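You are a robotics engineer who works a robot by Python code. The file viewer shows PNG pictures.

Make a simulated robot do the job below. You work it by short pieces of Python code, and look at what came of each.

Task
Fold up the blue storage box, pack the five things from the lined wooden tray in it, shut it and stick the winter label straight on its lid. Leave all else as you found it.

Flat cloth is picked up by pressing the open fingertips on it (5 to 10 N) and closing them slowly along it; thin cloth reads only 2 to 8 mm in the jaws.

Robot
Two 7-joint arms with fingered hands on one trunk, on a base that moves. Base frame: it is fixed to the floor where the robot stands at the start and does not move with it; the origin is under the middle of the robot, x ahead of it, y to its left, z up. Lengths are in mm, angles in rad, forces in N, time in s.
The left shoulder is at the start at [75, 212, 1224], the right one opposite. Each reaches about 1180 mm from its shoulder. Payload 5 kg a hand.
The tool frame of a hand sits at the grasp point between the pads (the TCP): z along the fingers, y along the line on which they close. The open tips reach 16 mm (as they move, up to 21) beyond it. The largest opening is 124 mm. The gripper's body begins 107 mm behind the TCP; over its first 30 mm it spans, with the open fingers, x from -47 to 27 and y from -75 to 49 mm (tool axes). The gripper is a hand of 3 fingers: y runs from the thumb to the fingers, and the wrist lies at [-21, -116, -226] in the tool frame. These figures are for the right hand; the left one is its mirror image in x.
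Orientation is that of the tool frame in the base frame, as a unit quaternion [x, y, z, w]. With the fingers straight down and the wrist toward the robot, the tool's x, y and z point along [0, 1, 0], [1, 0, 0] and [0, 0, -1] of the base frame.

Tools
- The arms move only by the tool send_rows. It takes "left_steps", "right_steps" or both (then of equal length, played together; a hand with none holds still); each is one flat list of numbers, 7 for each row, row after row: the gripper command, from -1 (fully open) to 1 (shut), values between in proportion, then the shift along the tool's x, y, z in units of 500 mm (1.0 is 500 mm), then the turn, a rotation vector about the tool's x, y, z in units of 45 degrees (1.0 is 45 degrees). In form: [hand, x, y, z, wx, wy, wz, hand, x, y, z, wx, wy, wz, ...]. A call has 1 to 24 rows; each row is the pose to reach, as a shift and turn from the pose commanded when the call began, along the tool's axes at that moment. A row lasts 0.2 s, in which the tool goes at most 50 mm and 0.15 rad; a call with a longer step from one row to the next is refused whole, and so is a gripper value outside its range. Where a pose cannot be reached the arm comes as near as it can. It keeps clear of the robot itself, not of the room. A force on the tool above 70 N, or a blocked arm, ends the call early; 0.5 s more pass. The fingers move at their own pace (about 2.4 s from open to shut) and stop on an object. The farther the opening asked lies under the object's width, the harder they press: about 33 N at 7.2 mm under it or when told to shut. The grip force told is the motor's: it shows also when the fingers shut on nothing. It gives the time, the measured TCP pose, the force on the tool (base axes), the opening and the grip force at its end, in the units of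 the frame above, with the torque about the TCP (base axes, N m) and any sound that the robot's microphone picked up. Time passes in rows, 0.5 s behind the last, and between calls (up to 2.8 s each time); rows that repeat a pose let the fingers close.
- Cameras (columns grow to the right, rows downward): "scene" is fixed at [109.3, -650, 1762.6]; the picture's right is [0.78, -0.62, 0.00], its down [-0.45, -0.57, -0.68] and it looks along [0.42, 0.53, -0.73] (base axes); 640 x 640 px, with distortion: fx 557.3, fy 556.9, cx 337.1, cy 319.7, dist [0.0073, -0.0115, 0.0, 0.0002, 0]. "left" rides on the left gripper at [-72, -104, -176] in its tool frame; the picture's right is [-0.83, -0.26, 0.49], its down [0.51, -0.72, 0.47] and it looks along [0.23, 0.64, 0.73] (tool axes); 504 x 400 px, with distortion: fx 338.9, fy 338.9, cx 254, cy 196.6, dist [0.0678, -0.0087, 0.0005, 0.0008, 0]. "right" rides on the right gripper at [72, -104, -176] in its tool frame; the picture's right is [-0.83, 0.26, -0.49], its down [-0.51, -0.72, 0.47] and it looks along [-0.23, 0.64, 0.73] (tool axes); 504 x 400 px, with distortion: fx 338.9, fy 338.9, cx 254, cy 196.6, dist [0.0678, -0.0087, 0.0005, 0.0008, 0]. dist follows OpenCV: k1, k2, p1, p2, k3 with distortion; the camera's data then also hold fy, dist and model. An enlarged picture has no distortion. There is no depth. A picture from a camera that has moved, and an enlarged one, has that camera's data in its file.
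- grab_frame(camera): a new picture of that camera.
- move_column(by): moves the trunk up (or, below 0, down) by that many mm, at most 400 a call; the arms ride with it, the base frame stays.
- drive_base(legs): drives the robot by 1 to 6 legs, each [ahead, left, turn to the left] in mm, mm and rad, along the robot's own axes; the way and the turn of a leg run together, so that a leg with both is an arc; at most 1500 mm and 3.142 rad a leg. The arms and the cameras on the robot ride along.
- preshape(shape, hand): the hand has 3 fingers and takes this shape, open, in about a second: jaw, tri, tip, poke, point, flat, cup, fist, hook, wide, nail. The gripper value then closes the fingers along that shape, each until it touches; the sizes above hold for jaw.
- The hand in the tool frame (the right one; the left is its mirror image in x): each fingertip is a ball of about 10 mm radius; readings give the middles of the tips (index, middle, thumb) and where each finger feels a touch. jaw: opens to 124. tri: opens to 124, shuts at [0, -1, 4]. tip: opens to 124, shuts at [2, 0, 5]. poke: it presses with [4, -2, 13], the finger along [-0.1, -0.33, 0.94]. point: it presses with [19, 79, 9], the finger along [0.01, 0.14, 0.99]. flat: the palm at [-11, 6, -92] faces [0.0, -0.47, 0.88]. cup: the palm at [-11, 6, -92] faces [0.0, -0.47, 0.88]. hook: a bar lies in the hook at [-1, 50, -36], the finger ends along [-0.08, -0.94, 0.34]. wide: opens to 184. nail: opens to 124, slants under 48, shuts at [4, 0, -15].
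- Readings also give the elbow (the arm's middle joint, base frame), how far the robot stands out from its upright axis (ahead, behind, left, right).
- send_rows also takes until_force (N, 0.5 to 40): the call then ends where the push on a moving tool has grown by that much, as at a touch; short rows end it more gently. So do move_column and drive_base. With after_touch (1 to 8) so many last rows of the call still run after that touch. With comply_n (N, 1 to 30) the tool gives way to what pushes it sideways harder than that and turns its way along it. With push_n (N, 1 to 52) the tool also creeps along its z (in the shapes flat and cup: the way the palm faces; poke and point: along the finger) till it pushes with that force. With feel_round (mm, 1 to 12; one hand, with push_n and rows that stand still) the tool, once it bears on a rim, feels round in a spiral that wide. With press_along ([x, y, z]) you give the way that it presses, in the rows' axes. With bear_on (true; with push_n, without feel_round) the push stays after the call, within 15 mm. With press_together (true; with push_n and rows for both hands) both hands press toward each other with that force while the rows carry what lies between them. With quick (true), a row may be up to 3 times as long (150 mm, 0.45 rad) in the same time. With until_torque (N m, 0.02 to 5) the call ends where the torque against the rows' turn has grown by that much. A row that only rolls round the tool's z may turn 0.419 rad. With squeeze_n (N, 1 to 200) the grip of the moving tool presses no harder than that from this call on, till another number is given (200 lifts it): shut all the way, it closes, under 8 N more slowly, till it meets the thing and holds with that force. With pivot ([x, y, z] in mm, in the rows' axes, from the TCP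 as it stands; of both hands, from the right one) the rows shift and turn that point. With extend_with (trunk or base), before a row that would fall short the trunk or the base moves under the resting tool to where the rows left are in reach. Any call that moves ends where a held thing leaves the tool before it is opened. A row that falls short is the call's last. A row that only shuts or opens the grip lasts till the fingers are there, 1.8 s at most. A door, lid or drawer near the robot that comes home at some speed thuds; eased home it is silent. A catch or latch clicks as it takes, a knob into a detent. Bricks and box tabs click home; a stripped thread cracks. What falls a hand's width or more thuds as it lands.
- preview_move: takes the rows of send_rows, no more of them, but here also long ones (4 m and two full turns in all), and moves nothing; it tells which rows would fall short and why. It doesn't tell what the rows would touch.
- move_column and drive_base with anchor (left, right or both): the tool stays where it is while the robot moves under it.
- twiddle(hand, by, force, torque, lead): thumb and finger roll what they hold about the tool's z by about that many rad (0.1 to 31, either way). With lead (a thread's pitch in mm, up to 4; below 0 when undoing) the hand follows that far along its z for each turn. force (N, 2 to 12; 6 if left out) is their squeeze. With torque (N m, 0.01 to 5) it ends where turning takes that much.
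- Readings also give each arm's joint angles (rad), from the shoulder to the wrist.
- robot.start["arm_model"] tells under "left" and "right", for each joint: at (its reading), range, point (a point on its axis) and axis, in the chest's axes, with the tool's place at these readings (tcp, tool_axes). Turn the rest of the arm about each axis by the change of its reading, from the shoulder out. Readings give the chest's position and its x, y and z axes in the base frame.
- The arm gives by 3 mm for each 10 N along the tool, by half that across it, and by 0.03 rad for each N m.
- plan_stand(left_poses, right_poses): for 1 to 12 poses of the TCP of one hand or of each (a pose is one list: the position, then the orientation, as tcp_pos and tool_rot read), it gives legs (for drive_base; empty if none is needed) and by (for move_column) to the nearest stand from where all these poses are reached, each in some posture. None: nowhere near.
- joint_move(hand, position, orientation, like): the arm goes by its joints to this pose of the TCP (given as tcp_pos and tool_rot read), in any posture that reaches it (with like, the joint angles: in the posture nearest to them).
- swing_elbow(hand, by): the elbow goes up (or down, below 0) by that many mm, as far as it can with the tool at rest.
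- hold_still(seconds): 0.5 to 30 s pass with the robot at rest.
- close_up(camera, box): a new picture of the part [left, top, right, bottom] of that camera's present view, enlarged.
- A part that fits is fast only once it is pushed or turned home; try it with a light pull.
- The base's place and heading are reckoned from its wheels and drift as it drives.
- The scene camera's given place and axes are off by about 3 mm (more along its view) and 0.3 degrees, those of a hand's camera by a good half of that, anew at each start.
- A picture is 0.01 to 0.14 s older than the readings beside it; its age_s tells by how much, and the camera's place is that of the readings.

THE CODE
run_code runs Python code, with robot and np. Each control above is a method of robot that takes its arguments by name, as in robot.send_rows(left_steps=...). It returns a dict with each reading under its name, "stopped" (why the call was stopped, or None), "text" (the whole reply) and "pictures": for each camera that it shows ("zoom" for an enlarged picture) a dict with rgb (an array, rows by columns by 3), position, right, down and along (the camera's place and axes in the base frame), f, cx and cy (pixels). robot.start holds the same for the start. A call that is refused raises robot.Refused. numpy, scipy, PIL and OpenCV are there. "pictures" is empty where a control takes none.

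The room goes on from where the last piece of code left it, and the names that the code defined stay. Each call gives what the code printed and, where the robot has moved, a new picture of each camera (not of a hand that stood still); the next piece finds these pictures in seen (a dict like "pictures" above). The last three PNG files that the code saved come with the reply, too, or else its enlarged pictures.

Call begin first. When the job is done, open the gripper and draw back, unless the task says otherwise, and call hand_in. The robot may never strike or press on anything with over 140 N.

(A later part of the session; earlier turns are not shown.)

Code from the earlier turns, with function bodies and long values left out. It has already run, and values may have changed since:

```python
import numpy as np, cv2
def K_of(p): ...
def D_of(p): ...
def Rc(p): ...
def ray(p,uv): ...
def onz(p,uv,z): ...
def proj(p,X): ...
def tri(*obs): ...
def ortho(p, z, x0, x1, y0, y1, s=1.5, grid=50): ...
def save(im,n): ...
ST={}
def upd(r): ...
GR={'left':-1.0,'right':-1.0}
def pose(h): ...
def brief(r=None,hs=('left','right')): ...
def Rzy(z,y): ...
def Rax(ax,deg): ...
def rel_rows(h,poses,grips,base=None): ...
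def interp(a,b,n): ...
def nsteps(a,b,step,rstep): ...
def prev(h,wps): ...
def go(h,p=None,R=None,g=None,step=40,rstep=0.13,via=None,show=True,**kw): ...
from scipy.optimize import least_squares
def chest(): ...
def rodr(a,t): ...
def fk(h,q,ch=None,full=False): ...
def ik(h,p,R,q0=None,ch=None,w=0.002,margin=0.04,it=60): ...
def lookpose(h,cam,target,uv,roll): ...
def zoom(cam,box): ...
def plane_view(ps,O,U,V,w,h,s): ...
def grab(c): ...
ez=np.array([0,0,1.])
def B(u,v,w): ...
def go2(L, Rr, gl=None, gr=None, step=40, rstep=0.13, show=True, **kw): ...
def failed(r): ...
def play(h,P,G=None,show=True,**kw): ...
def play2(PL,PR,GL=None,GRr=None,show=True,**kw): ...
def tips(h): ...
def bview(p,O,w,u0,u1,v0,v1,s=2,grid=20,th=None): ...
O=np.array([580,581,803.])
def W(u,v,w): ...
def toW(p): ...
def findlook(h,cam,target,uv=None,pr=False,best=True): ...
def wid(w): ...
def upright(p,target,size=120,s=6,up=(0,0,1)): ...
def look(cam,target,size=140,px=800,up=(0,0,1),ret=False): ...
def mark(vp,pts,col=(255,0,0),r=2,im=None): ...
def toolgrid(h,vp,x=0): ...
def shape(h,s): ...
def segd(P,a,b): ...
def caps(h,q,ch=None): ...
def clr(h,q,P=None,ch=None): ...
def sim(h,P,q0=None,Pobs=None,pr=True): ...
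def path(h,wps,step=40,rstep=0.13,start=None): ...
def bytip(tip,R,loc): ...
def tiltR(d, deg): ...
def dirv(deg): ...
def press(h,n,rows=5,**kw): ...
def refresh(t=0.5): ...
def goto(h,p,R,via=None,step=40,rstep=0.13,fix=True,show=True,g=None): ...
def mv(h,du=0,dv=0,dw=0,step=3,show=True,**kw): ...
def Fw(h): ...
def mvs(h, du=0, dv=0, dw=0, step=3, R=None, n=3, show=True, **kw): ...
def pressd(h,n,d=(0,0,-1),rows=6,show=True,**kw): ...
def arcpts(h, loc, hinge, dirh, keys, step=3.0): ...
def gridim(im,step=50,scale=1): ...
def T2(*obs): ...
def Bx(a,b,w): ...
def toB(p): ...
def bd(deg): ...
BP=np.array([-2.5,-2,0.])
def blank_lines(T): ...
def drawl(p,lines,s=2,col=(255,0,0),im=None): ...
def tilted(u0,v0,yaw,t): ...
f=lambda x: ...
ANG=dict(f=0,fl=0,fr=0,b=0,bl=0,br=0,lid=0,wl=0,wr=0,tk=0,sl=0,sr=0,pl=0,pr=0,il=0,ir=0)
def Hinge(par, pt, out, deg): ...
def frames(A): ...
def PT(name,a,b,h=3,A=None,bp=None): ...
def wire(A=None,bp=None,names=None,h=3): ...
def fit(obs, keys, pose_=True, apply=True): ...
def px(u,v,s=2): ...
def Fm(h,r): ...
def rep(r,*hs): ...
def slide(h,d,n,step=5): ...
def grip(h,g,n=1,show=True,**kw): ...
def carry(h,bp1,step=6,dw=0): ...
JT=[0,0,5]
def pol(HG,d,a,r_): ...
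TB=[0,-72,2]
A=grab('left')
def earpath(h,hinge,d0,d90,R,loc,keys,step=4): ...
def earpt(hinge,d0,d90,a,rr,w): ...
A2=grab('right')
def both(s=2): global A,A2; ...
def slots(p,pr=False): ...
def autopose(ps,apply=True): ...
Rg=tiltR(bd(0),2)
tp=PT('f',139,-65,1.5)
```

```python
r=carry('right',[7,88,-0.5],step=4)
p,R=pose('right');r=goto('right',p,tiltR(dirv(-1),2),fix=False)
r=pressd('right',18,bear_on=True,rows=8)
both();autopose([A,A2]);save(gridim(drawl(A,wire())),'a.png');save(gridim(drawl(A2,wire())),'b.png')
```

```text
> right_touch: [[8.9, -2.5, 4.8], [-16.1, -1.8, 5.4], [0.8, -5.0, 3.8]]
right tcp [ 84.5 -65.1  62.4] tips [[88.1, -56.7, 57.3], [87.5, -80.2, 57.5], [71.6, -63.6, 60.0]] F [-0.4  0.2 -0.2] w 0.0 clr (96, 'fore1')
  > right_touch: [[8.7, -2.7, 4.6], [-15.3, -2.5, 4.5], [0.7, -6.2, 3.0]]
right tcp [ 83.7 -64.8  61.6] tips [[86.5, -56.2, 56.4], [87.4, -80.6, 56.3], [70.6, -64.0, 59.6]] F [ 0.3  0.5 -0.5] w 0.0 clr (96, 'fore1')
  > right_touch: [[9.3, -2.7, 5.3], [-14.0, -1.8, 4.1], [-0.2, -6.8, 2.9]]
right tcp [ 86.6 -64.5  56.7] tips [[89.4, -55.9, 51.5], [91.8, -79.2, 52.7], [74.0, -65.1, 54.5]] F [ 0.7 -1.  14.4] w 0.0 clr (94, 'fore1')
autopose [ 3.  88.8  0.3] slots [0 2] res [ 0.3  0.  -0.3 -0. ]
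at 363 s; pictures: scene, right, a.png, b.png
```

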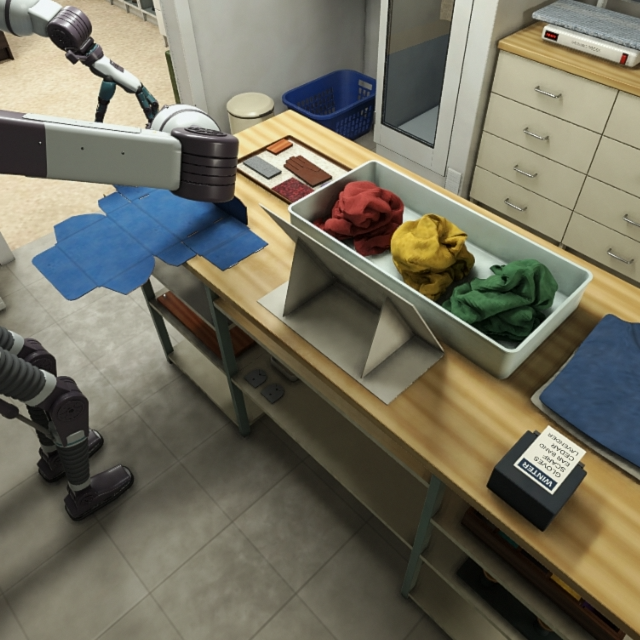

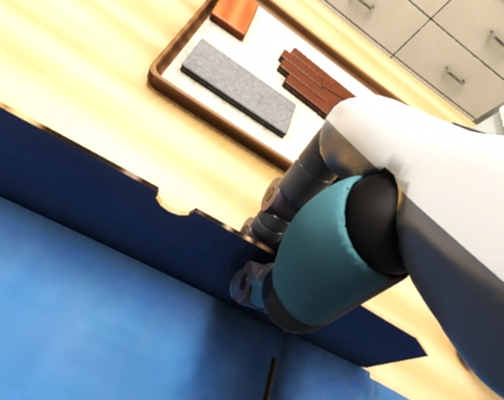

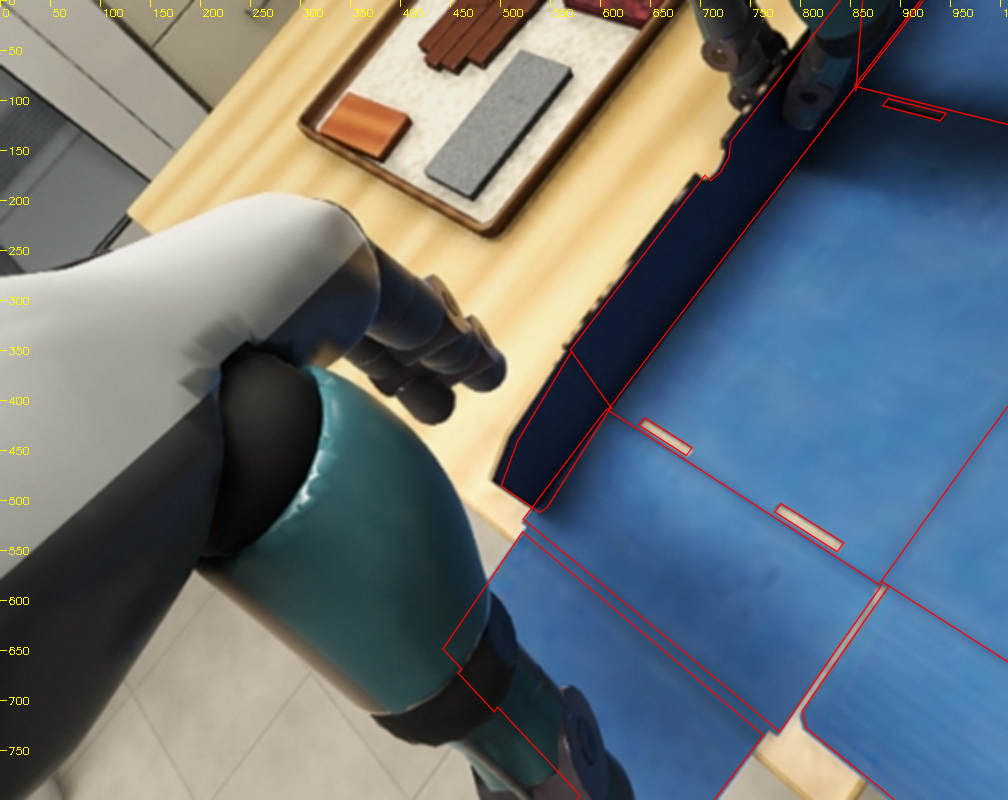

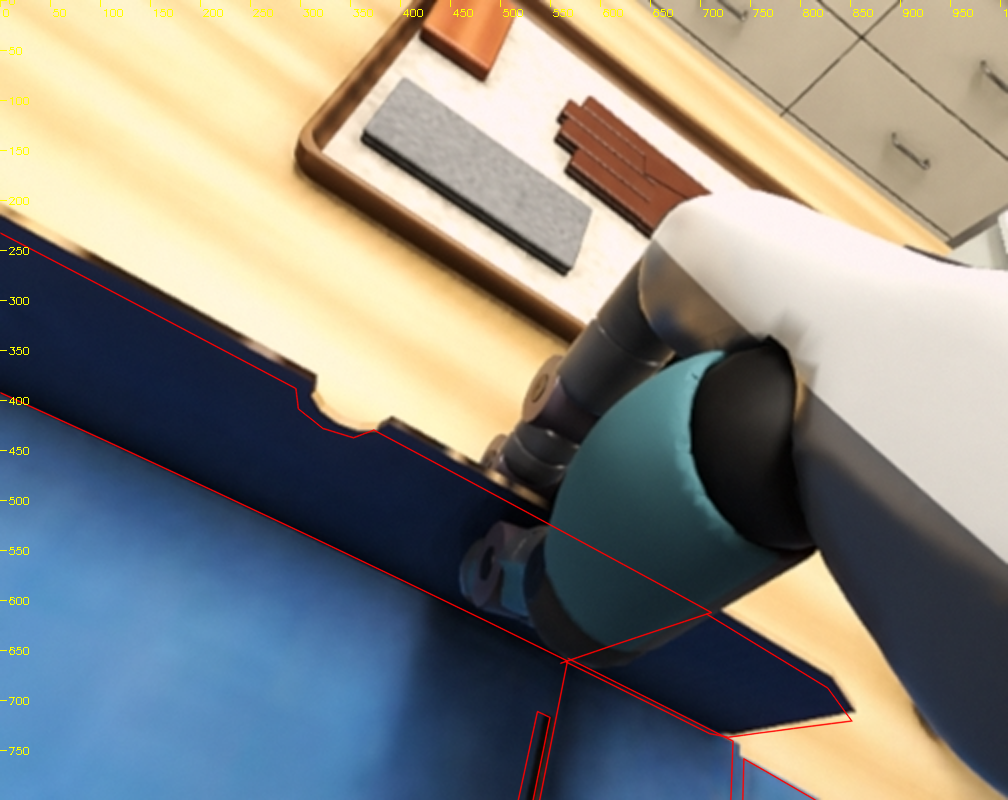

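```python
ANG['f']=85
def staged(h,P,n=6,fmax=5,other=None):
    for i in range(0,len(P),n):
        seg=P[i:i+n];r=play(h,seg+[seg[-1]]*2,show=False);F=Fm(h,r)
        print(i+len(seg),'/',len(P),'F',F.round(1),[ln for ln in r['text'].split('\n') if ln.startswith(h+'_touch') or 'sound' in ln or 'click' in ln or 'reach' in ln], Fm(other,r).round(1) if other else '')
        if failed(r) or np.linalg.norm(F)>fmax: print('halt',r['stopped']);return r,False
    return r,True
Re=tiltR(bd(-35),-3);HE=PT('f',118,124.5,1.5);d0=bd(90);d90=bd(180)
r=goto('left',*bytip(earpt(HE,d0,d90,-22,61,34),Re,TB),via=[bytip(earpt(HE,d0,d90,-22,61,125),Re,TB)],step=30)
P=earpath('left',HE,d0,d90,Re,TB,[(-22,61,34),(-10,60,34),(112,60,34)])
r,ok=staged('left',P,5,5,'right')
```

```text
> right_touch: [[9.2, -2.7, 5.2], [-14.4, -2.6, 4.1], [-0.2, -6.6, 3.1]]
left tcp [165.1 138.3  39.4] tips [[218.2, 89.5, 39.6], [233.3, 110.9, 39.9], [105.3, 179.5, 33.2]] F [ 0.1 -0.6  0. ] w 116.7 clr (565, 'hand')
5 / 36 F [ 0.4  0.  -0.2] ['left_touch: [-, -, [-10.3, -75.1, -24.7]]'] [ 1.1 -1.6 18.2]
10 / 36 F [ 1.   0.2 -0.1] ['left_touch: [-, -, [-13.3, -68.8, -42.5]]'] [-0.5 -1.5 18.4]
15 / 36 F [1.9 0.7 0.3] ['left_touch: [-, -, [-15.1, -62.7, -45.7]]'] [-0.8 -1.1 18.4]
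20 / 36 F [1.  0.8 0.2] ['left_touch: [-, -, [-15.0, -57.3, -46.2]]'] [-0.1 -1.4 18.5]
25 / 36 F [-0.1  1.1 -0.2] ['left_touch: [-, -, [-12.1, -52.9, -45.6]]'] [ 0.3 -1.3 17.9]
30 / 36 F [0.1 0.8 0.4] ['left_touch: [-, -, [-10.2, -51.1, -44.6]]'] [ 0.8 -1.4 18.1]
35 / 36 F [0.2 0.5 0. ] ['left_touch: [-, -, [-6.5, -50.8, -43.8]]'] [ 1.8 -1.3 16.3]
36 / 36 F [-0.3  1.2  0.3] ['left_touch: [-, -, [-6.3, -49.8, -44.0]]'] [ 1.8 -1.2 17.7]
at 382 s; pictures: scene, left
```

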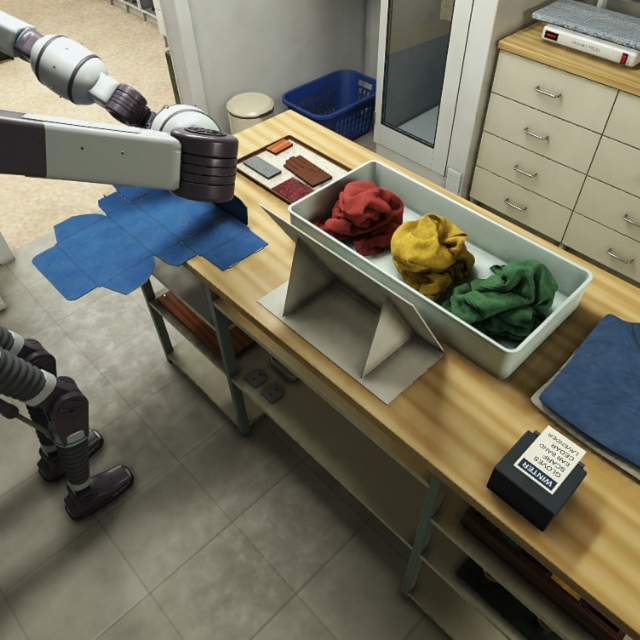

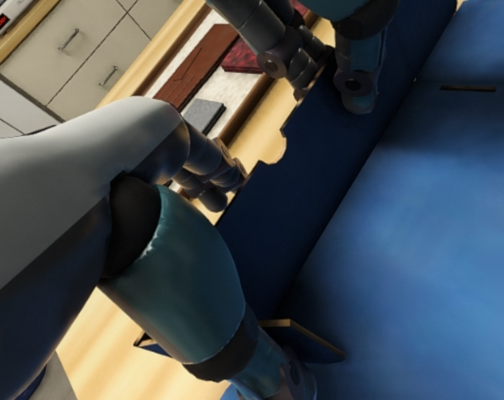

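```python
Ah=grab('left')
P=earpath('left',HE,d0,d90,Re,TB,[(112,60,34),(50,62,34),(45,66,120)],6);P+=[P[-1]]*2
r=play('left',P,show=False);rep(r,'left')
r=goto('left',*lookpose('left',Bx(-50,170,380),Bx(30,90,0),(379,190),220),fix=False)
ANG['fl']=92
both();autopose([A,A2],apply=False);save(gridim(drawl(Ah,wire({**ANG,'fl':133}))),'b.png')
```

```text
> right_touch: [[9.2, -3.6, 4.8], [-14.5, -2.5, 3.5], [-0.3, -6.7, 3.4]]
left tcp [ 97.2 130.8 123.3] tips [[150.4, 82.1, 123.2], [165.4, 103.6, 123.6], [39.2, 172.2, 118.0]] F [-0.4 -0.2  0.1] w 115.6 clr (550, 'hand')
  > right_touch: [[8.8, -3.6, 5.7], [-15.4, -2.3, 4.5], [0.8, -5.8, 3.2]]
left tcp [-16.1 216.4 173.5] tips [[49.7, 204.9, 146.5], [49.2, 230.9, 143.2], [-83.7, 218.4, 196.8]] F [-0.4  0.2  0. ] w 115.7 clr (611, 'cam')
slots [[-41.29 210.12]]
at 393 s; pictures: scene, left, a.png, b.png
```

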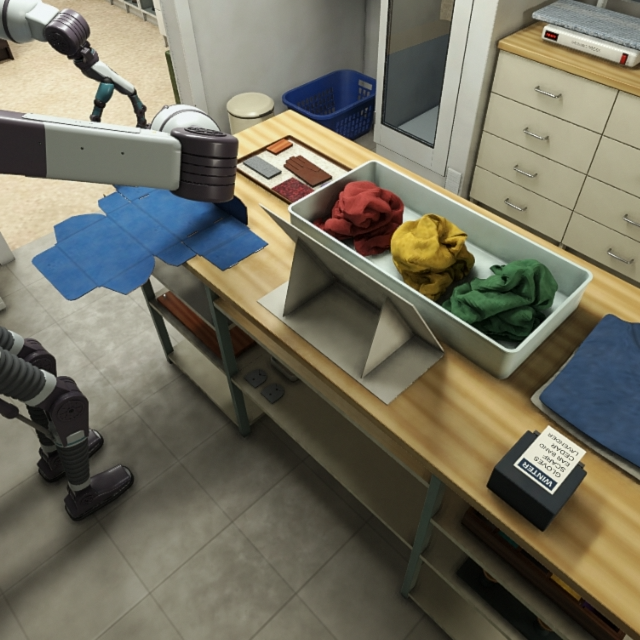

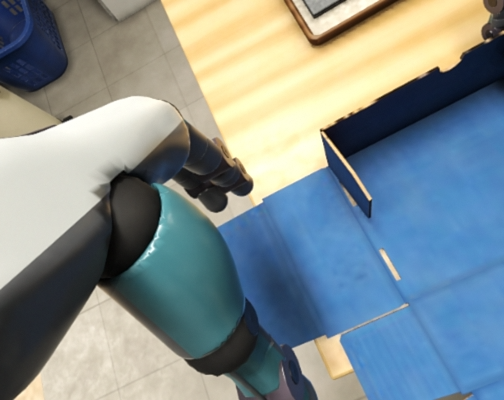

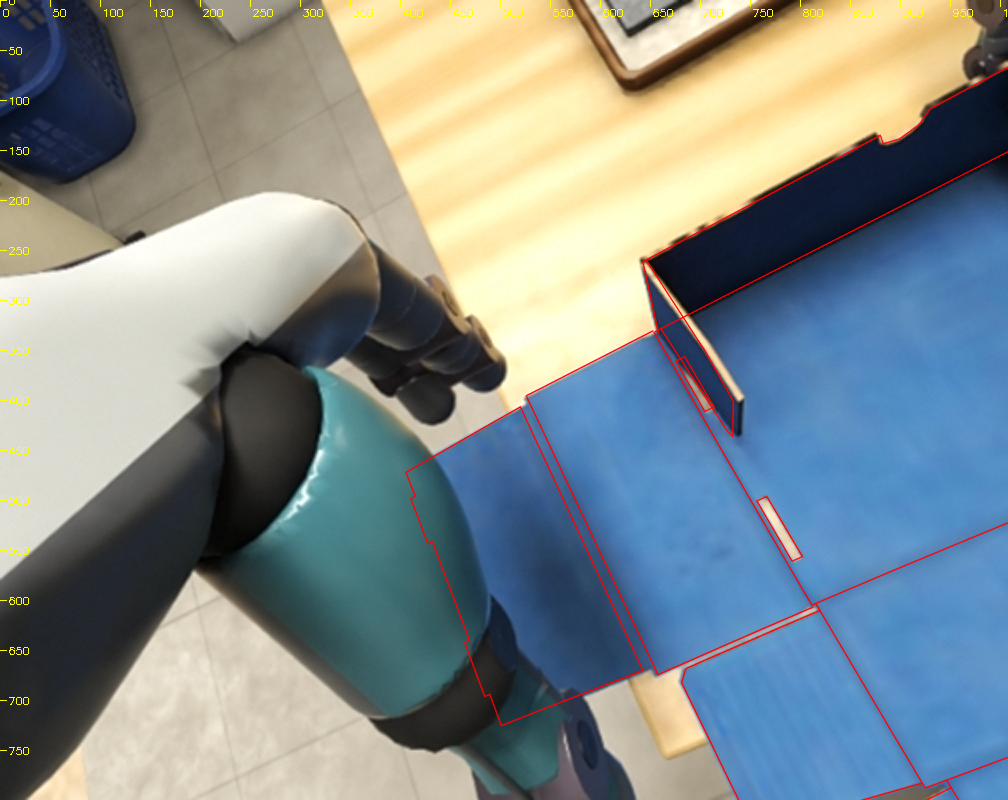

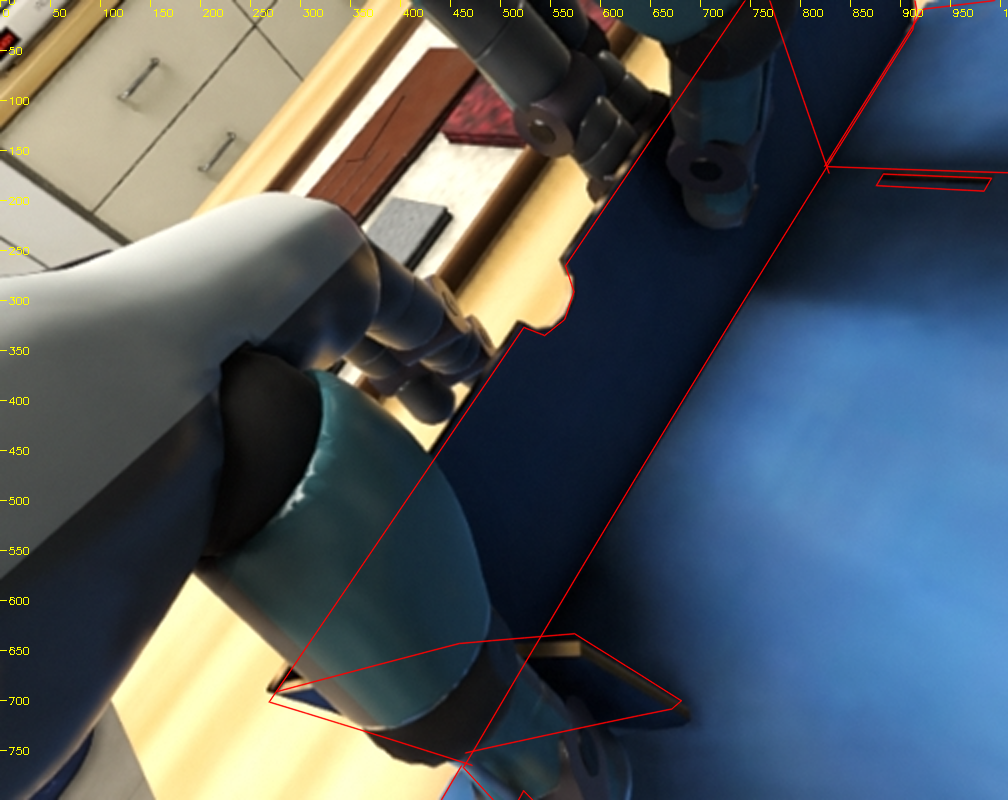

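```python
ANG['fl']=95
r=mvs('right',dw=3,step=1.5,show=False)
r=grip('right',wid(50),2,show=False)
r=mvs('right',dw=70,step=20,show=False)
Re=tiltR(bd(35),-3);HE=PT('f',118,-124.5,1.5);d0=bd(-90);d90=bd(180)
P=earpath('right',HE,d0,d90,Re,TB,[(-22,61,34),(-10,60,34),(108,60,34)])
q=sim('right',path('right',[bytip(earpt(HE,d0,d90,-22,61,125),Re,TB),bytip(earpt(HE,d0,d90,-22,61,34),Re,TB)]));sim('right',P,q)
print(toW(earpt(HE,d0,d90,-22,61,34)+Re@np.array([0,143,0])))
r=goto('right',*bytip(earpt(HE,d0,d90,-22,61,125),Re,TB),g=-1,step=30)
Rg=tiltR(bd(0),2);tp=PT('f',139,60,1.5)
r=goto('left',tp+B(0,0,65),Rg,g=wid(55))
r=goto('left',tp,Rg,step=15)
r=grip('left',1,3,squeeze_n=30)
r=pressd('left',18,bear_on=True,rows=8)
both();autopose([A,A2],apply=False)
```

```text
right err 0.1 0.0 clear (30, 'fore2') q [ 1.58  0.75 -1.88  1.58  0.97 -0.47  0.6 ] elbow [ 439.16  132.23 1259.52]
right err 0.1 0.0 clear (25, 'fore2') q [ 1.48  0.75 -1.78  1.8   0.66 -0.67  0.88] elbow [ 430.14  133.95 1223.67]
[228.12  -9.06  41.48]
right tcp [ 166.8 -139.6  131.8] tips [[220.0, -93.6, 131.6], [234.9, -111.3, 130.8], [107.2, -180.3, 125.8]] F [0.2 0.1 0.2] w 118.0 clr (90, 'fore2')
left tcp [ 87.1  59.1 124.3] tips [[123.9, 50.5, 118.3], [124.3, 75.5, 118.6], [49.4, 59.8, 123.6]] F [ 0.3  0.1 -0.1] w 55.5 clr (418, 'cam')
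left tcp [86.3 60.8 57.9] tips [[123.1, 52.2, 51.9], [123.5, 77.2, 52.2], [48.6, 61.5, 57.2]] F [-0.1  0.2  0.2] w 55.6 clr (419, 'cam')
  > left_touch: [[-11.2, -0.9, 3.9], [16.0, -0.7, 4.1], [-1.3, -4.2, 3.7]]
left tcp [86.5 60.9 57.8] tips [[91.3, 49.8, 53.2], [92.7, 77.0, 53.2], [74.1, 59.9, 54.8]] F [-0.  -0.   0.1] w 0.1 clr (418, 'cam')
  gf 30.7
  > left_touch: [[-11.0, -1.7, 3.8], [15.4, -1.1, 4.4], [-0.8, -3.3, 3.1]]
left tcp [86.6 60.5 56.6] tips [[91.3, 49.4, 52.1], [91.7, 76.1, 52.1], [74.2, 59.5, 53.6]] F [ 0.6  1.6 15.8] w 0.1 clr (418, 'cam')
slots [[-135.24  -86.16]]
at 414 s; pictures: scene, right, left, a.png, b.png
```

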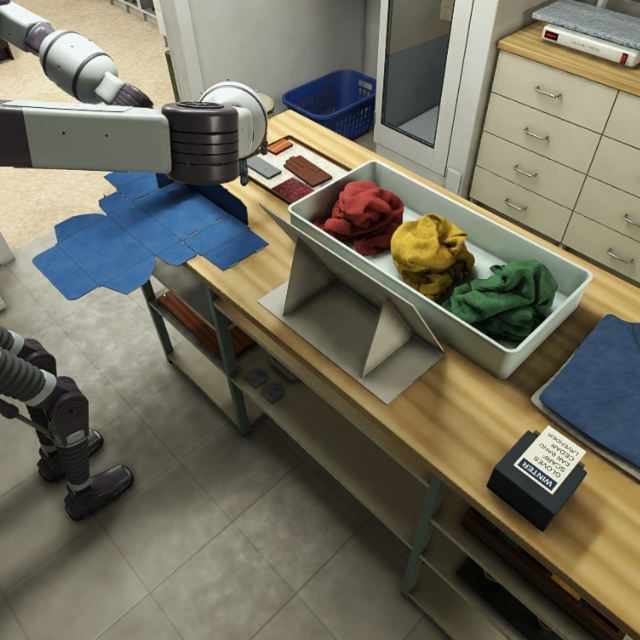

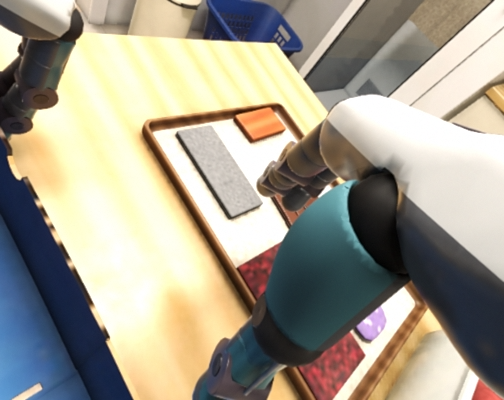

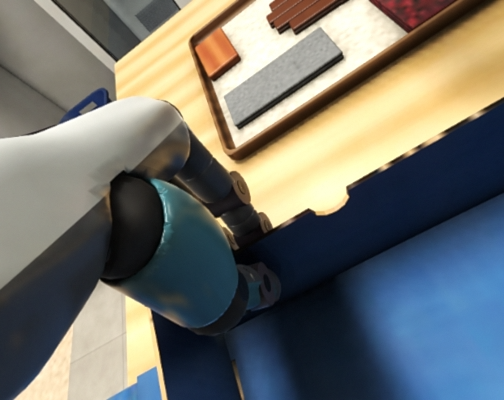

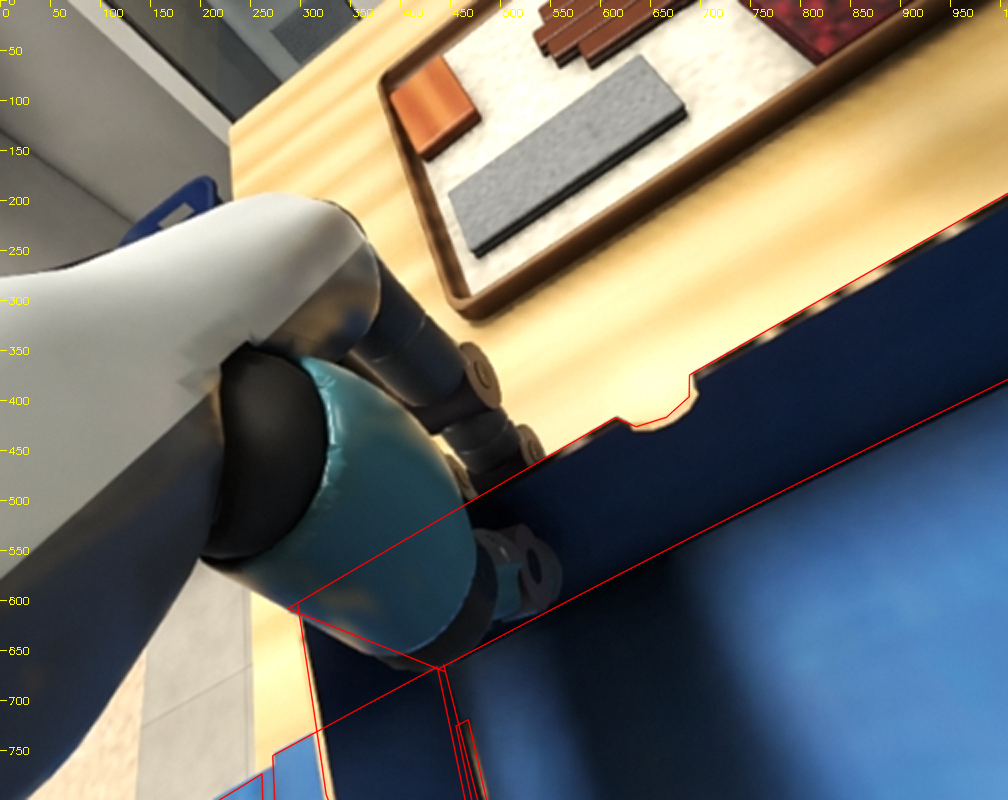

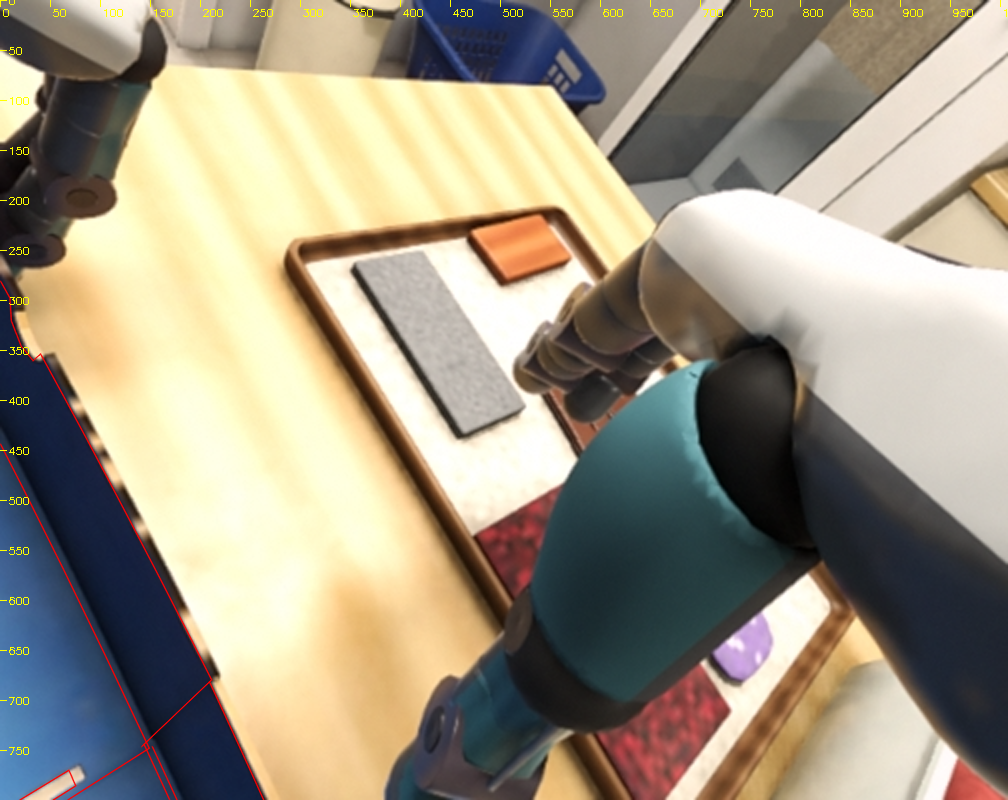

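```python
r=upd(robot.swing_elbow(hand='right',by=90));rep(r,'right');print(ST['right_elbow'],ST['right_joint angles'])
Re=tiltR(bd(35),-7)
r=goto('right',*bytip(earpt(HE,d0,d90,-22,61,38),Re,TB),step=25)
P=earpath('right',HE,d0,d90,Re,TB,[(-22,61,38),(-10,60,38),(111,60,36)])
r,ok=staged('right',P,9,5,'left');rep(r,'right')
Ah=grab('right')
if ok:
    P=earpath('right',HE,d0,d90,Re,TB,[(111,60,36),(50,62,36),(45,66,125)],6);P+=[P[-1]]*2
    r=play('right',P,show=False);rep(r,'right')
    r=goto('right',*lookpose('right',Bx(-50,-170,380),Bx(30,-90,0),(129,190),220),fix=False)
ANG['fr']=92
both();save(gridim(drawl(Ah,wire({**ANG,'fr':130}))),'a.png')
```

```text
> left_touch: [[-10.3, -1.6, 3.2], [15.6, -1.4, 4.1], [-0.5, -4.1, 2.5]]
right tcp [ 164.5 -140.4  131.7] tips [[217.8, -94.6, 131.8], [232.6, -112.3, 131.2], [104.8, -180.9, 125.3]] F [ 0.4 -0.3 -0.2] w 118.0 clr (131, 'fore2')
[461.1, 155.4, 1397.9] [1.995, 0.688, -2.292, 1.691, 1.054, -0.344, 0.826]
  > left_touch: [[-10.5, -1.9, 3.7], [16.4, -1.1, 4.1], [-1.3, -4.2, 2.4]]
right tcp [ 164.8 -140.2   51.5] tips [[217.7, -94.3, 56.5], [232.7, -111.8, 56.1], [105.9, -180.8, 40.0]] F [ 0.1 -0.1 -0.4] w 118.0 clr (42, 'fore2')
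9 / 36 F [ 1.5  0.2 -0.5] ['right_touch: [-, -, [12.2, -67.3, -38.4]]'] [-1.   3.3 18.6]
18 / 36 F [ 0.8 -0.9  0. ] ['right_touch: [-, -, [14.1, -60.3, -40.6]]'] [-1.4  2.9 18.4]
27 / 36 F [ 0.  -1.   0.2] ['right_touch: [-, -, [10.9, -54.2, -40.3]]'] [ 0.   2.9 18. ]
36 / 36 F [-0.6 -1.   0.1] ['right_touch: [-, -, [2.9, -58.9, 2.6]]'] [ 0.6  3.  18.1]
  > left_touch: [[-11.0, -2.3, 4.6], [16.4, -2.1, 4.0], [-1.1, -5.0, 3.1]]
  > right_touch: [-, -, [2.9, -58.9, 2.6]]
right tcp [ 86.7 -63.2  47.3] tips [[139.9, -17.5, 51.8], [154.8, -35.2, 51.4], [31.4, -101.8, 38.0]] F [-0.6 -1.   0.1] w 111.1 clr (58, 'fore2')
  > left_touch: [[-11.2, -2.5, 4.2], [16.1, -1.9, 3.7], [-2.1, -4.7, 3.0]]
right tcp [  96.6 -128.5  136.2] tips [[149.4, -82.5, 141.1], [164.4, -100.0, 140.8], [38.1, -169.7, 125.8]] F [-0.   0.2  0.1] w 121.0 clr (96, 'fore2')
  > left_touch: [[-10.9, -2.2, 3.9], [15.7, -2.3, 4.0], [-0.3, -4.9, 3.2]]
right tcp [  -1.8 -215.7  173.7] tips [[61.3, -197.5, 148.8], [66.0, -219.9, 145.1], [-70.0, -226.8, 195.3]] F [-0.6 -0.4  0.4] w 121.0 clr (144, 'fore2')
at 438 s; pictures: scene, right, b.png, a.png
```

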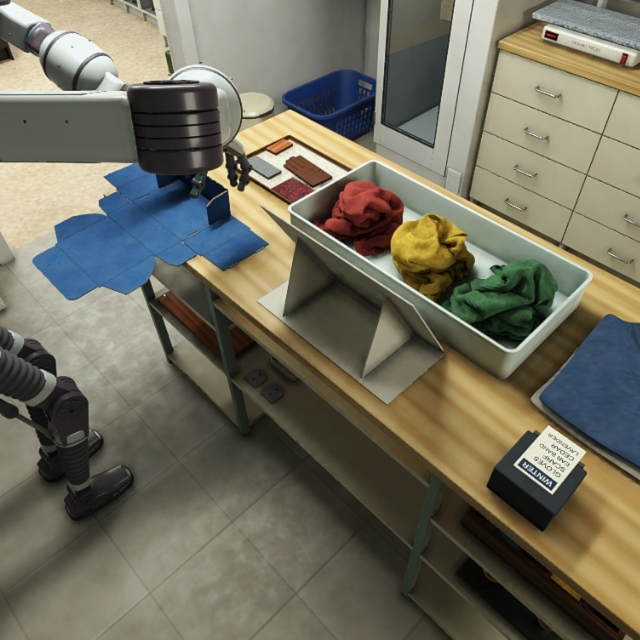

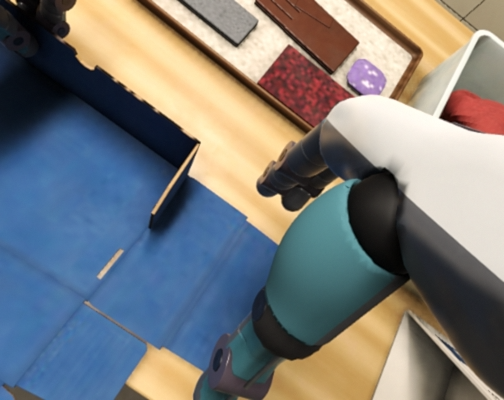

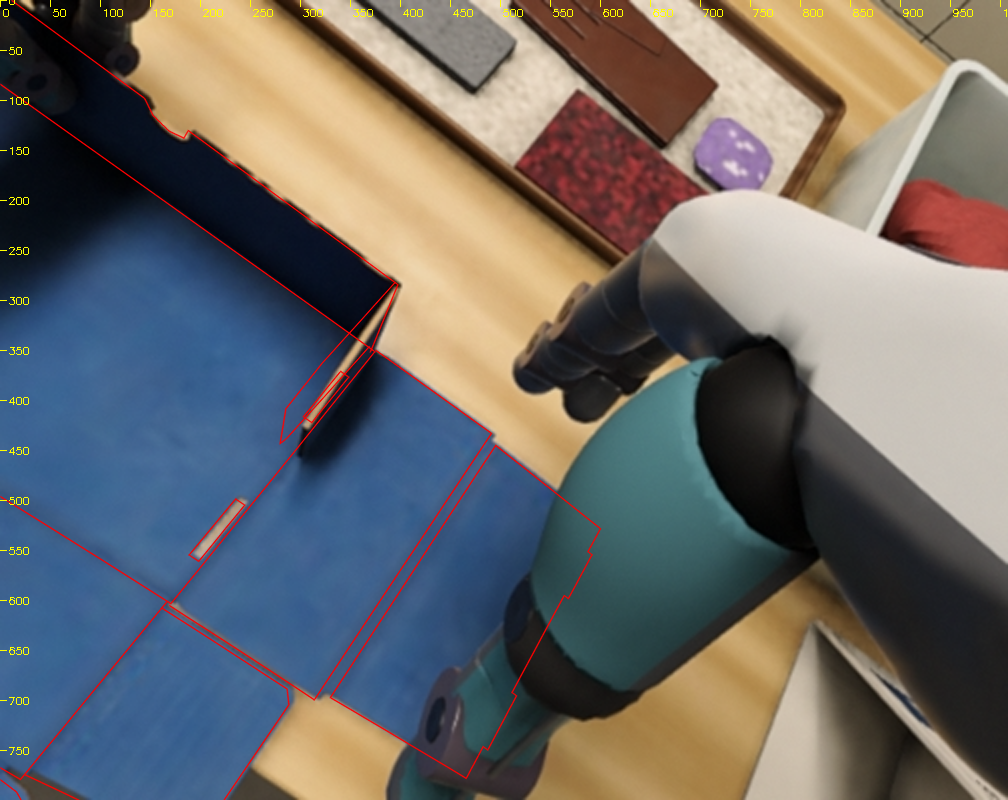

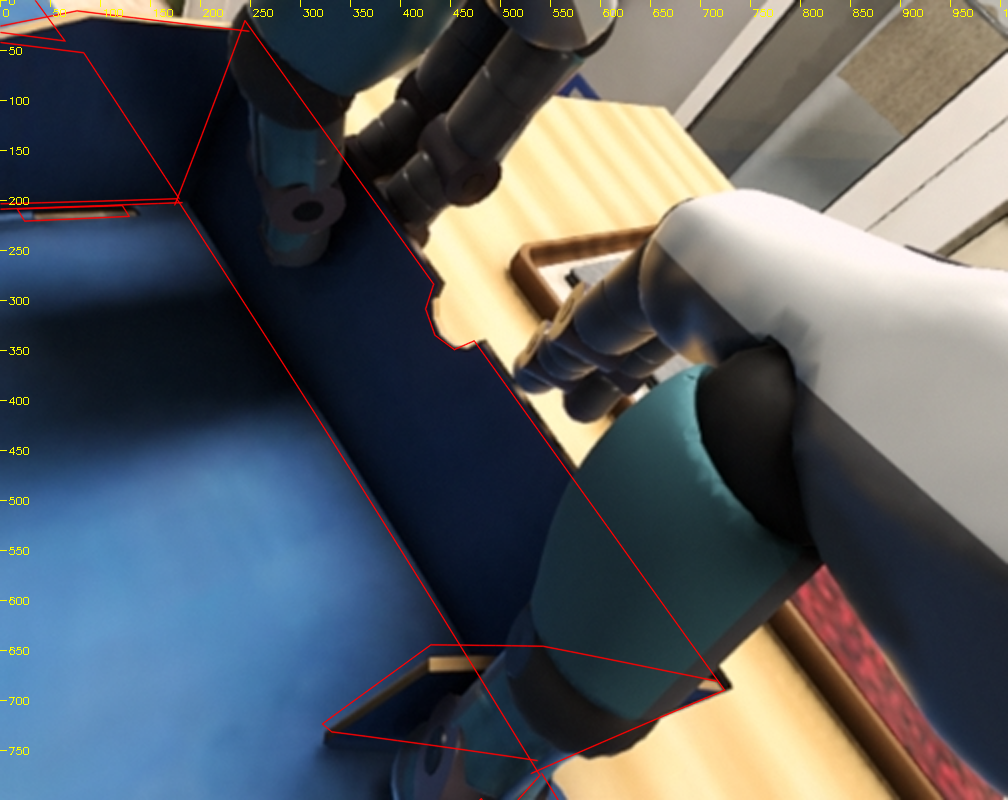

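```python
VRr=pose('right')
r=goto('right',*bytip(earpt(HE,d0,d90,50,62,36),Re,TB),via=[bytip(earpt(HE,d0,d90,45,66,125),Re,TB)],step=30)
P=earpath('right',HE,d0,d90,Re,TB,[(50,62,36),(118,60,36)])
r,ok=staged('right',P,10,5,'left');rep(r,'right')
P=earpath('right',HE,d0,d90,Re,TB,[(118,60,36),(55,62,36),(50,66,125)],6);P+=[P[-1]]*2
r=play('right',P,show=False)
r=goto('right',*VRr,fix=False)
ANG['fr']=90
both()
```

```text
> left_touch: [[-11.1, -1.1, 4.0], [15.9, -2.4, 4.2], [-0.8, -4.9, 3.0]]
right tcp [  95.5 -123.5   47.2] tips [[148.4, -77.5, 51.7], [163.4, -95.0, 51.2], [36.8, -164.5, 37.3]] F [ 0.4  0.4 -0.4] w 121.0 clr (41, 'fore2')
10 / 18 F [ 0.3 -0.8 -0.2] ['right_touch: [-, -, [10.2, -50.8, -39.5]]'] [ 0.7  1.9 17.9]
18 / 18 F [-0.8 -0.9 -0.1] ['right_touch: [-, -, [4.9, -49.6, -37.9]]'] [ 1.7  1.8 17.8]
  > left_touch: [[-11.3, -1.9, 4.2], [15.8, -0.5, 3.9], [-0.5, -3.1, 2.5]]
  > right_touch: [-, -, [4.9, -49.6, -37.9]]
right tcp [ 87.9 -55.3  45.9] tips [[140.8, -9.4, 51.1], [155.8, -27.0, 50.7], [34.0, -92.5, 34.4]] F [-0.8 -0.9 -0.1] w 113.7 clr (59, 'fore2')
  > left_touch: [[-11.0, -2.7, 5.0], [16.2, -1.6, 3.8], [-0.6, -4.5, 2.6]]
right tcp [  -2.9 -215.   175.4] tips [[60.2, -196.9, 150.0], [64.8, -219.3, 146.4], [-70.8, -225.1, 196.7]] F [-0.7 -0.7  0.3] w 119.4 clr (145, 'fore2')
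at 454 s; pictures: scene, a.png, b.png
```

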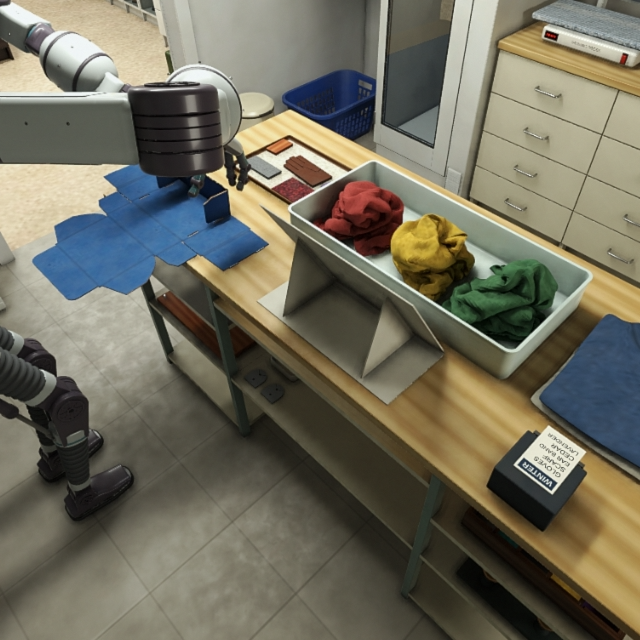

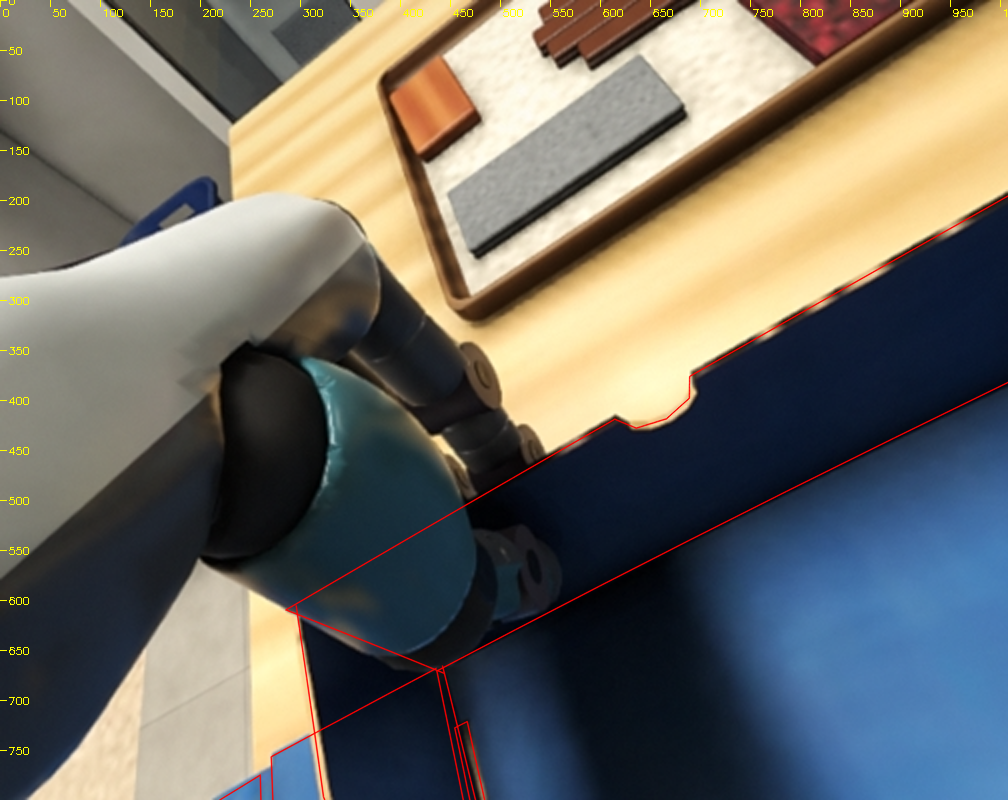

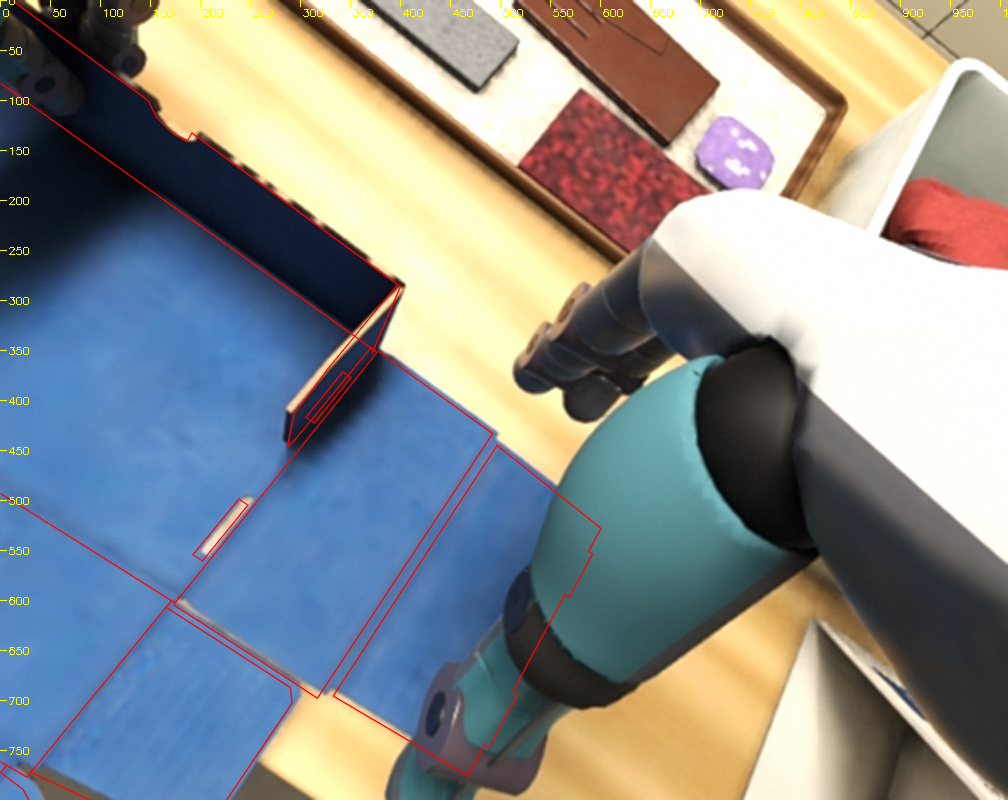

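```python
ANG['fr']=93
def forkpose(h,phi,sgn,rad=165,b=160,lag=0,pitch=0):
    s=1 if h=='left' else -1;f=np.radians(phi)
    out=-np.cos(f)*bd(0)+np.sin(f)*ez;f2=np.radians(phi+lag);nrm=np.sin(f2)*bd(0)+np.cos(f2)*ez
    p=Bx(-81.5,s*b,1.5)+rad*out
    R=Rzy(-s*bd(90)-np.tan(np.radians(pitch))*nrm,sgn*nrm)
    return p,R
for h in('left','right'):
  for sgn in(1,-1):
    print(h,sgn)
    P0=path(h,[(forkpose(h,0,sgn)[0]+bd(90)*(120 if h=='left' else -120)+ez*100,forkpose(h,0,sgn)[1]),forkpose(h,0,sgn)])
    q=sim(h,P0)
    for a0_,a1_ in((0,50),(50,100)): q=sim(h,[forkpose(h,f,sgn) for f in np.arange(a0_,a1_+1,5)],q)
```

```text
left 1
left err 45.9 0.276 clear (450, 'cam') q [ 1.23  0.68 -2.55  1.39 -2.42 -1.91  2.98] elbow [ 262.58 1127.82 1112.74]
left err 99.6 0.539 clear (629, 'hand') q [ 1.4   0.97 -2.55  2.21 -1.73 -1.4   2.98] elbow [ 198.91 1217.84 1206.78]
left err 102.2 0.626 clear (612, 'hand') q [ 0.18  1.   -0.47  1.95 -0.5   0.35  2.98] elbow [ -36.88 1200.91 1075.03]
left -1
left err 0.0 0.0 clear (437, 'cam') q [ 1.14  1.27 -1.93  2.02  2.43 -0.36  1.2 ] elbow [  67.45 1267.08 1230.4 ]
left err 0.0 0.0 clear (709, 'hand') q [ 1.55  1.2  -2.03  1.93  2.59 -1.06  2.06] elbow [ 134.65 1261.44 1280.05]
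left err 0.1 0.0 clear (681, 'hand') q [ 1.15  0.9  -1.4   1.39  2.84 -1.71  2.88] elbow [ 210.76 1188.51 1152.91]
right 1
right err 0.1 0.001 clear (96, 'hand') q [ 1.15  0.74 -2.35  1.36  0.64  1.83  0.08] elbow [ 356.59  118.03 1103.56]
right err 0.0 0.0 clear (155, 'fore2') q [ 1.46  0.98 -2.5   1.84  1.07  1.44  0.74] elbow [ 347.08   37.36 1222.62]
right err 0.0 0.0 clear (85, 'fore2') q [ 1.79  1.05 -2.55  1.96  1.37  0.8   1.5 ] elbow [ 347.24   17.1  1314.65]
right -1
right err 0.0 0.0 clear (46, 'wrist') q [ 1.36  1.22 -2.19  2.03  2.66 -0.3   1.01] elbow [ 260.17  -28.25 1245.36]
right err 0.0 0.0 clear (43, 'wrist') q [ 1.89  1.06 -2.48  1.94  2.84 -0.96  1.85] elbow [ 346.37   14.93 1340.54]
right err 0.0 0.0 clear (-55, 'fore2') q [ 1.15  0.89 -1.4   1.4   2.84 -1.7   2.88] elbow [ 348.39   73.15 1151.42]
at 454 s; pictures: none, as the robot has not moved
```

```python
r=mvs('left',dw=3,step=1.5,show=False)
r=grip('left',wid(50),2,show=False)
r=mvs('left',dw=75,step=20,show=False)
r=grip('left',1,2,show=False)
Rh=tiltR(bd(-120),0)
sim('left',path('left',[bytip(Bx(-5,30,130),Rh,JT),bytip(Bx(-5,30,15),Rh,JT)]))
r=goto('left',*bytip(Bx(-5,30,130),Rh,JT),fix=False)
print(ST['left_joint angles'],ST['left_elbow'])
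def fork(phi,rad=165,b=158,off=-13.5):
    f=np.radians(phi);out=-np.cos(f)*bd(0)+np.sin(f)*ez;n=np.sin(f)*bd(0)+np.cos(f)*ez
    f2=np.radians(20+phi*0.72);n2=np.sin(f2)*bd(0)+np.cos(f2)*ez
    R=Rzy(bd(90)-0.18*n2,n2)
    return bytip(Bx(-81.5,-b,1.5)+rad*out+off*n,R,[0,-41,2])
W0=[(Bx(-120,-230,190),tiltR(bd(50),-15)),(Bx(-250,-270,130),Rzy(bd(90)-0.7*ez,ez+0.6*bd(0))),fork(0,b=240,off=-28),fork(0,off=-28)]
q=sim('right',path('right',W0));sim('right',[fork(f) for f in range(0,96,5)],q)
print(prev('right',W0+[fork(f) for f in range(0,96,15)]))
```

```text
left err 0.1 0.0 clear (422, 'hand') q [ 1.6   0.59 -1.92  1.57  2.1  -0.89 -1.44] elbow [ 368.53 1093.08 1247.  ]
left tcp [ -4.1  27.7 134.7] tips [[-14.5, 25.9, 130.4], [7.1, 17.9, 132.4], [-1.0, 30.5, 132.0]] F [-0.3  0.   0. ] w 0.0 clr (420, 'hand')
[1.723, 0.653, -1.848, 1.702, 2.108, -0.977, -1.312] [361.1, 1115.8, 1303.1]
right err 201.5 0.707 clear (147, 'fore2') q [ 2.07  1.61 -2.55  2.17  2.84 -0.86 -1.71] elbow [ 113.87  -86.31 1321.09]
right err 197.8 0.686 clear (79, 'wrist') q [ 0.38  0.96 -0.62  1.81  2.8  -0.59 -0.45] elbow [ 159.56   17.87 1065.27]
every row is in reach
right fingertips at the last pose, as now bent (base frame): [[602.0, 535.0, 986.0], [605.0, 536.0, 962.0], [468.0, 492.0, 966.0]]
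at 466 s; pictures: scene, left
```

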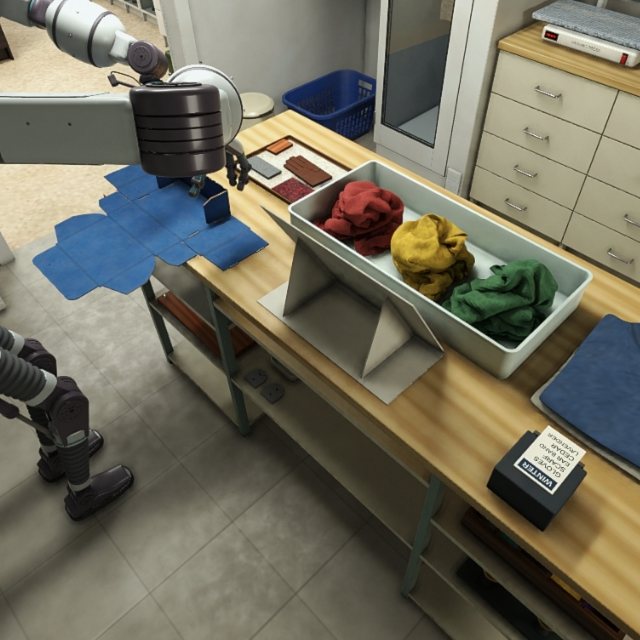

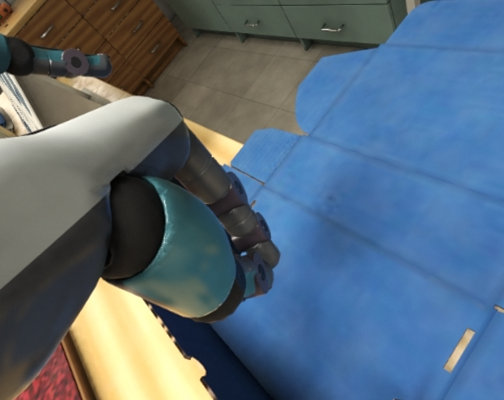

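```python
r=goto('left',*bytip(Bx(-5,30,22),Rh,JT),step=25)
r=pressd('left',22,bear_on=True,rows=8)
GR['right']=wid(60)
for w_ in W0[:3]:
    r=goto('right',*w_,fix=False);print(ST['right_joint angles'],ST['right_elbow'])
    if failed(r): break
print(ST['right_fingertips'])
both()
```

```text
left tcp [-4.6 30.4 26.2] tips [[-15.0, 28.8, 21.9], [6.5, 20.6, 23.8], [-1.4, 33.2, 23.5]] F [ 0.4 -0.4 -0.2] w 0.0 clr (426, 'hand')
left tcp [-5.7 30.  18.9] tips [[-14.8, 27.8, 16.1], [5.5, 20.1, 16.4], [-2.6, 32.6, 16.9]] F [-2.9  2.6 15.9] w 0.0 clr (425, 'hand')
right tcp [-119.9 -232.5  189.6] tips [[-100.7, -197.9, 195.2], [-82.8, -211.3, 195.3], [-144.2, -262.1, 174.7]] F [-0.1  0.2  0.2] w 58.4 clr (166, 'wrist')
[1.913, 1.48, -2.166, 2.363, 1.018, -0.319, 0.229] [176.8, -74.7, 1338.4]
right tcp [-250.6 -267.6  134. ] tips [[-233.7, -242.9, 160.4], [-214.9, -249.7, 150.2], [-274.4, -283.4, 104.5]] F [-1.1 -0.5 -0.3] w 58.5 clr (193, 'hand')
[-0.375, 0.684, 0.297, 2.039, 2.26, -1.122, -1.107] [-99.2, 58.2, 1033.0]
right tcp [-233.7 -237.2   10. ] tips [[-228.2, -225.5, 47.8], [-206.7, -224.9, 41.3], [-247.1, -240.4, -28.7]] F [-0.5 -0.6 -0.6] w 58.7 clr (250, 'hand')
[-0.021, 0.431, 0.051, 1.428, 2.464, -1.674, -1.541] [-7.1, 178.3, 923.3]
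[[7.7, 38.9, 5.0], [-14.7, 40.2, 5.3], [-0.6, -40.9, 4.1]]
at 481 s; pictures: scene, right, left, a.png, b.png
```

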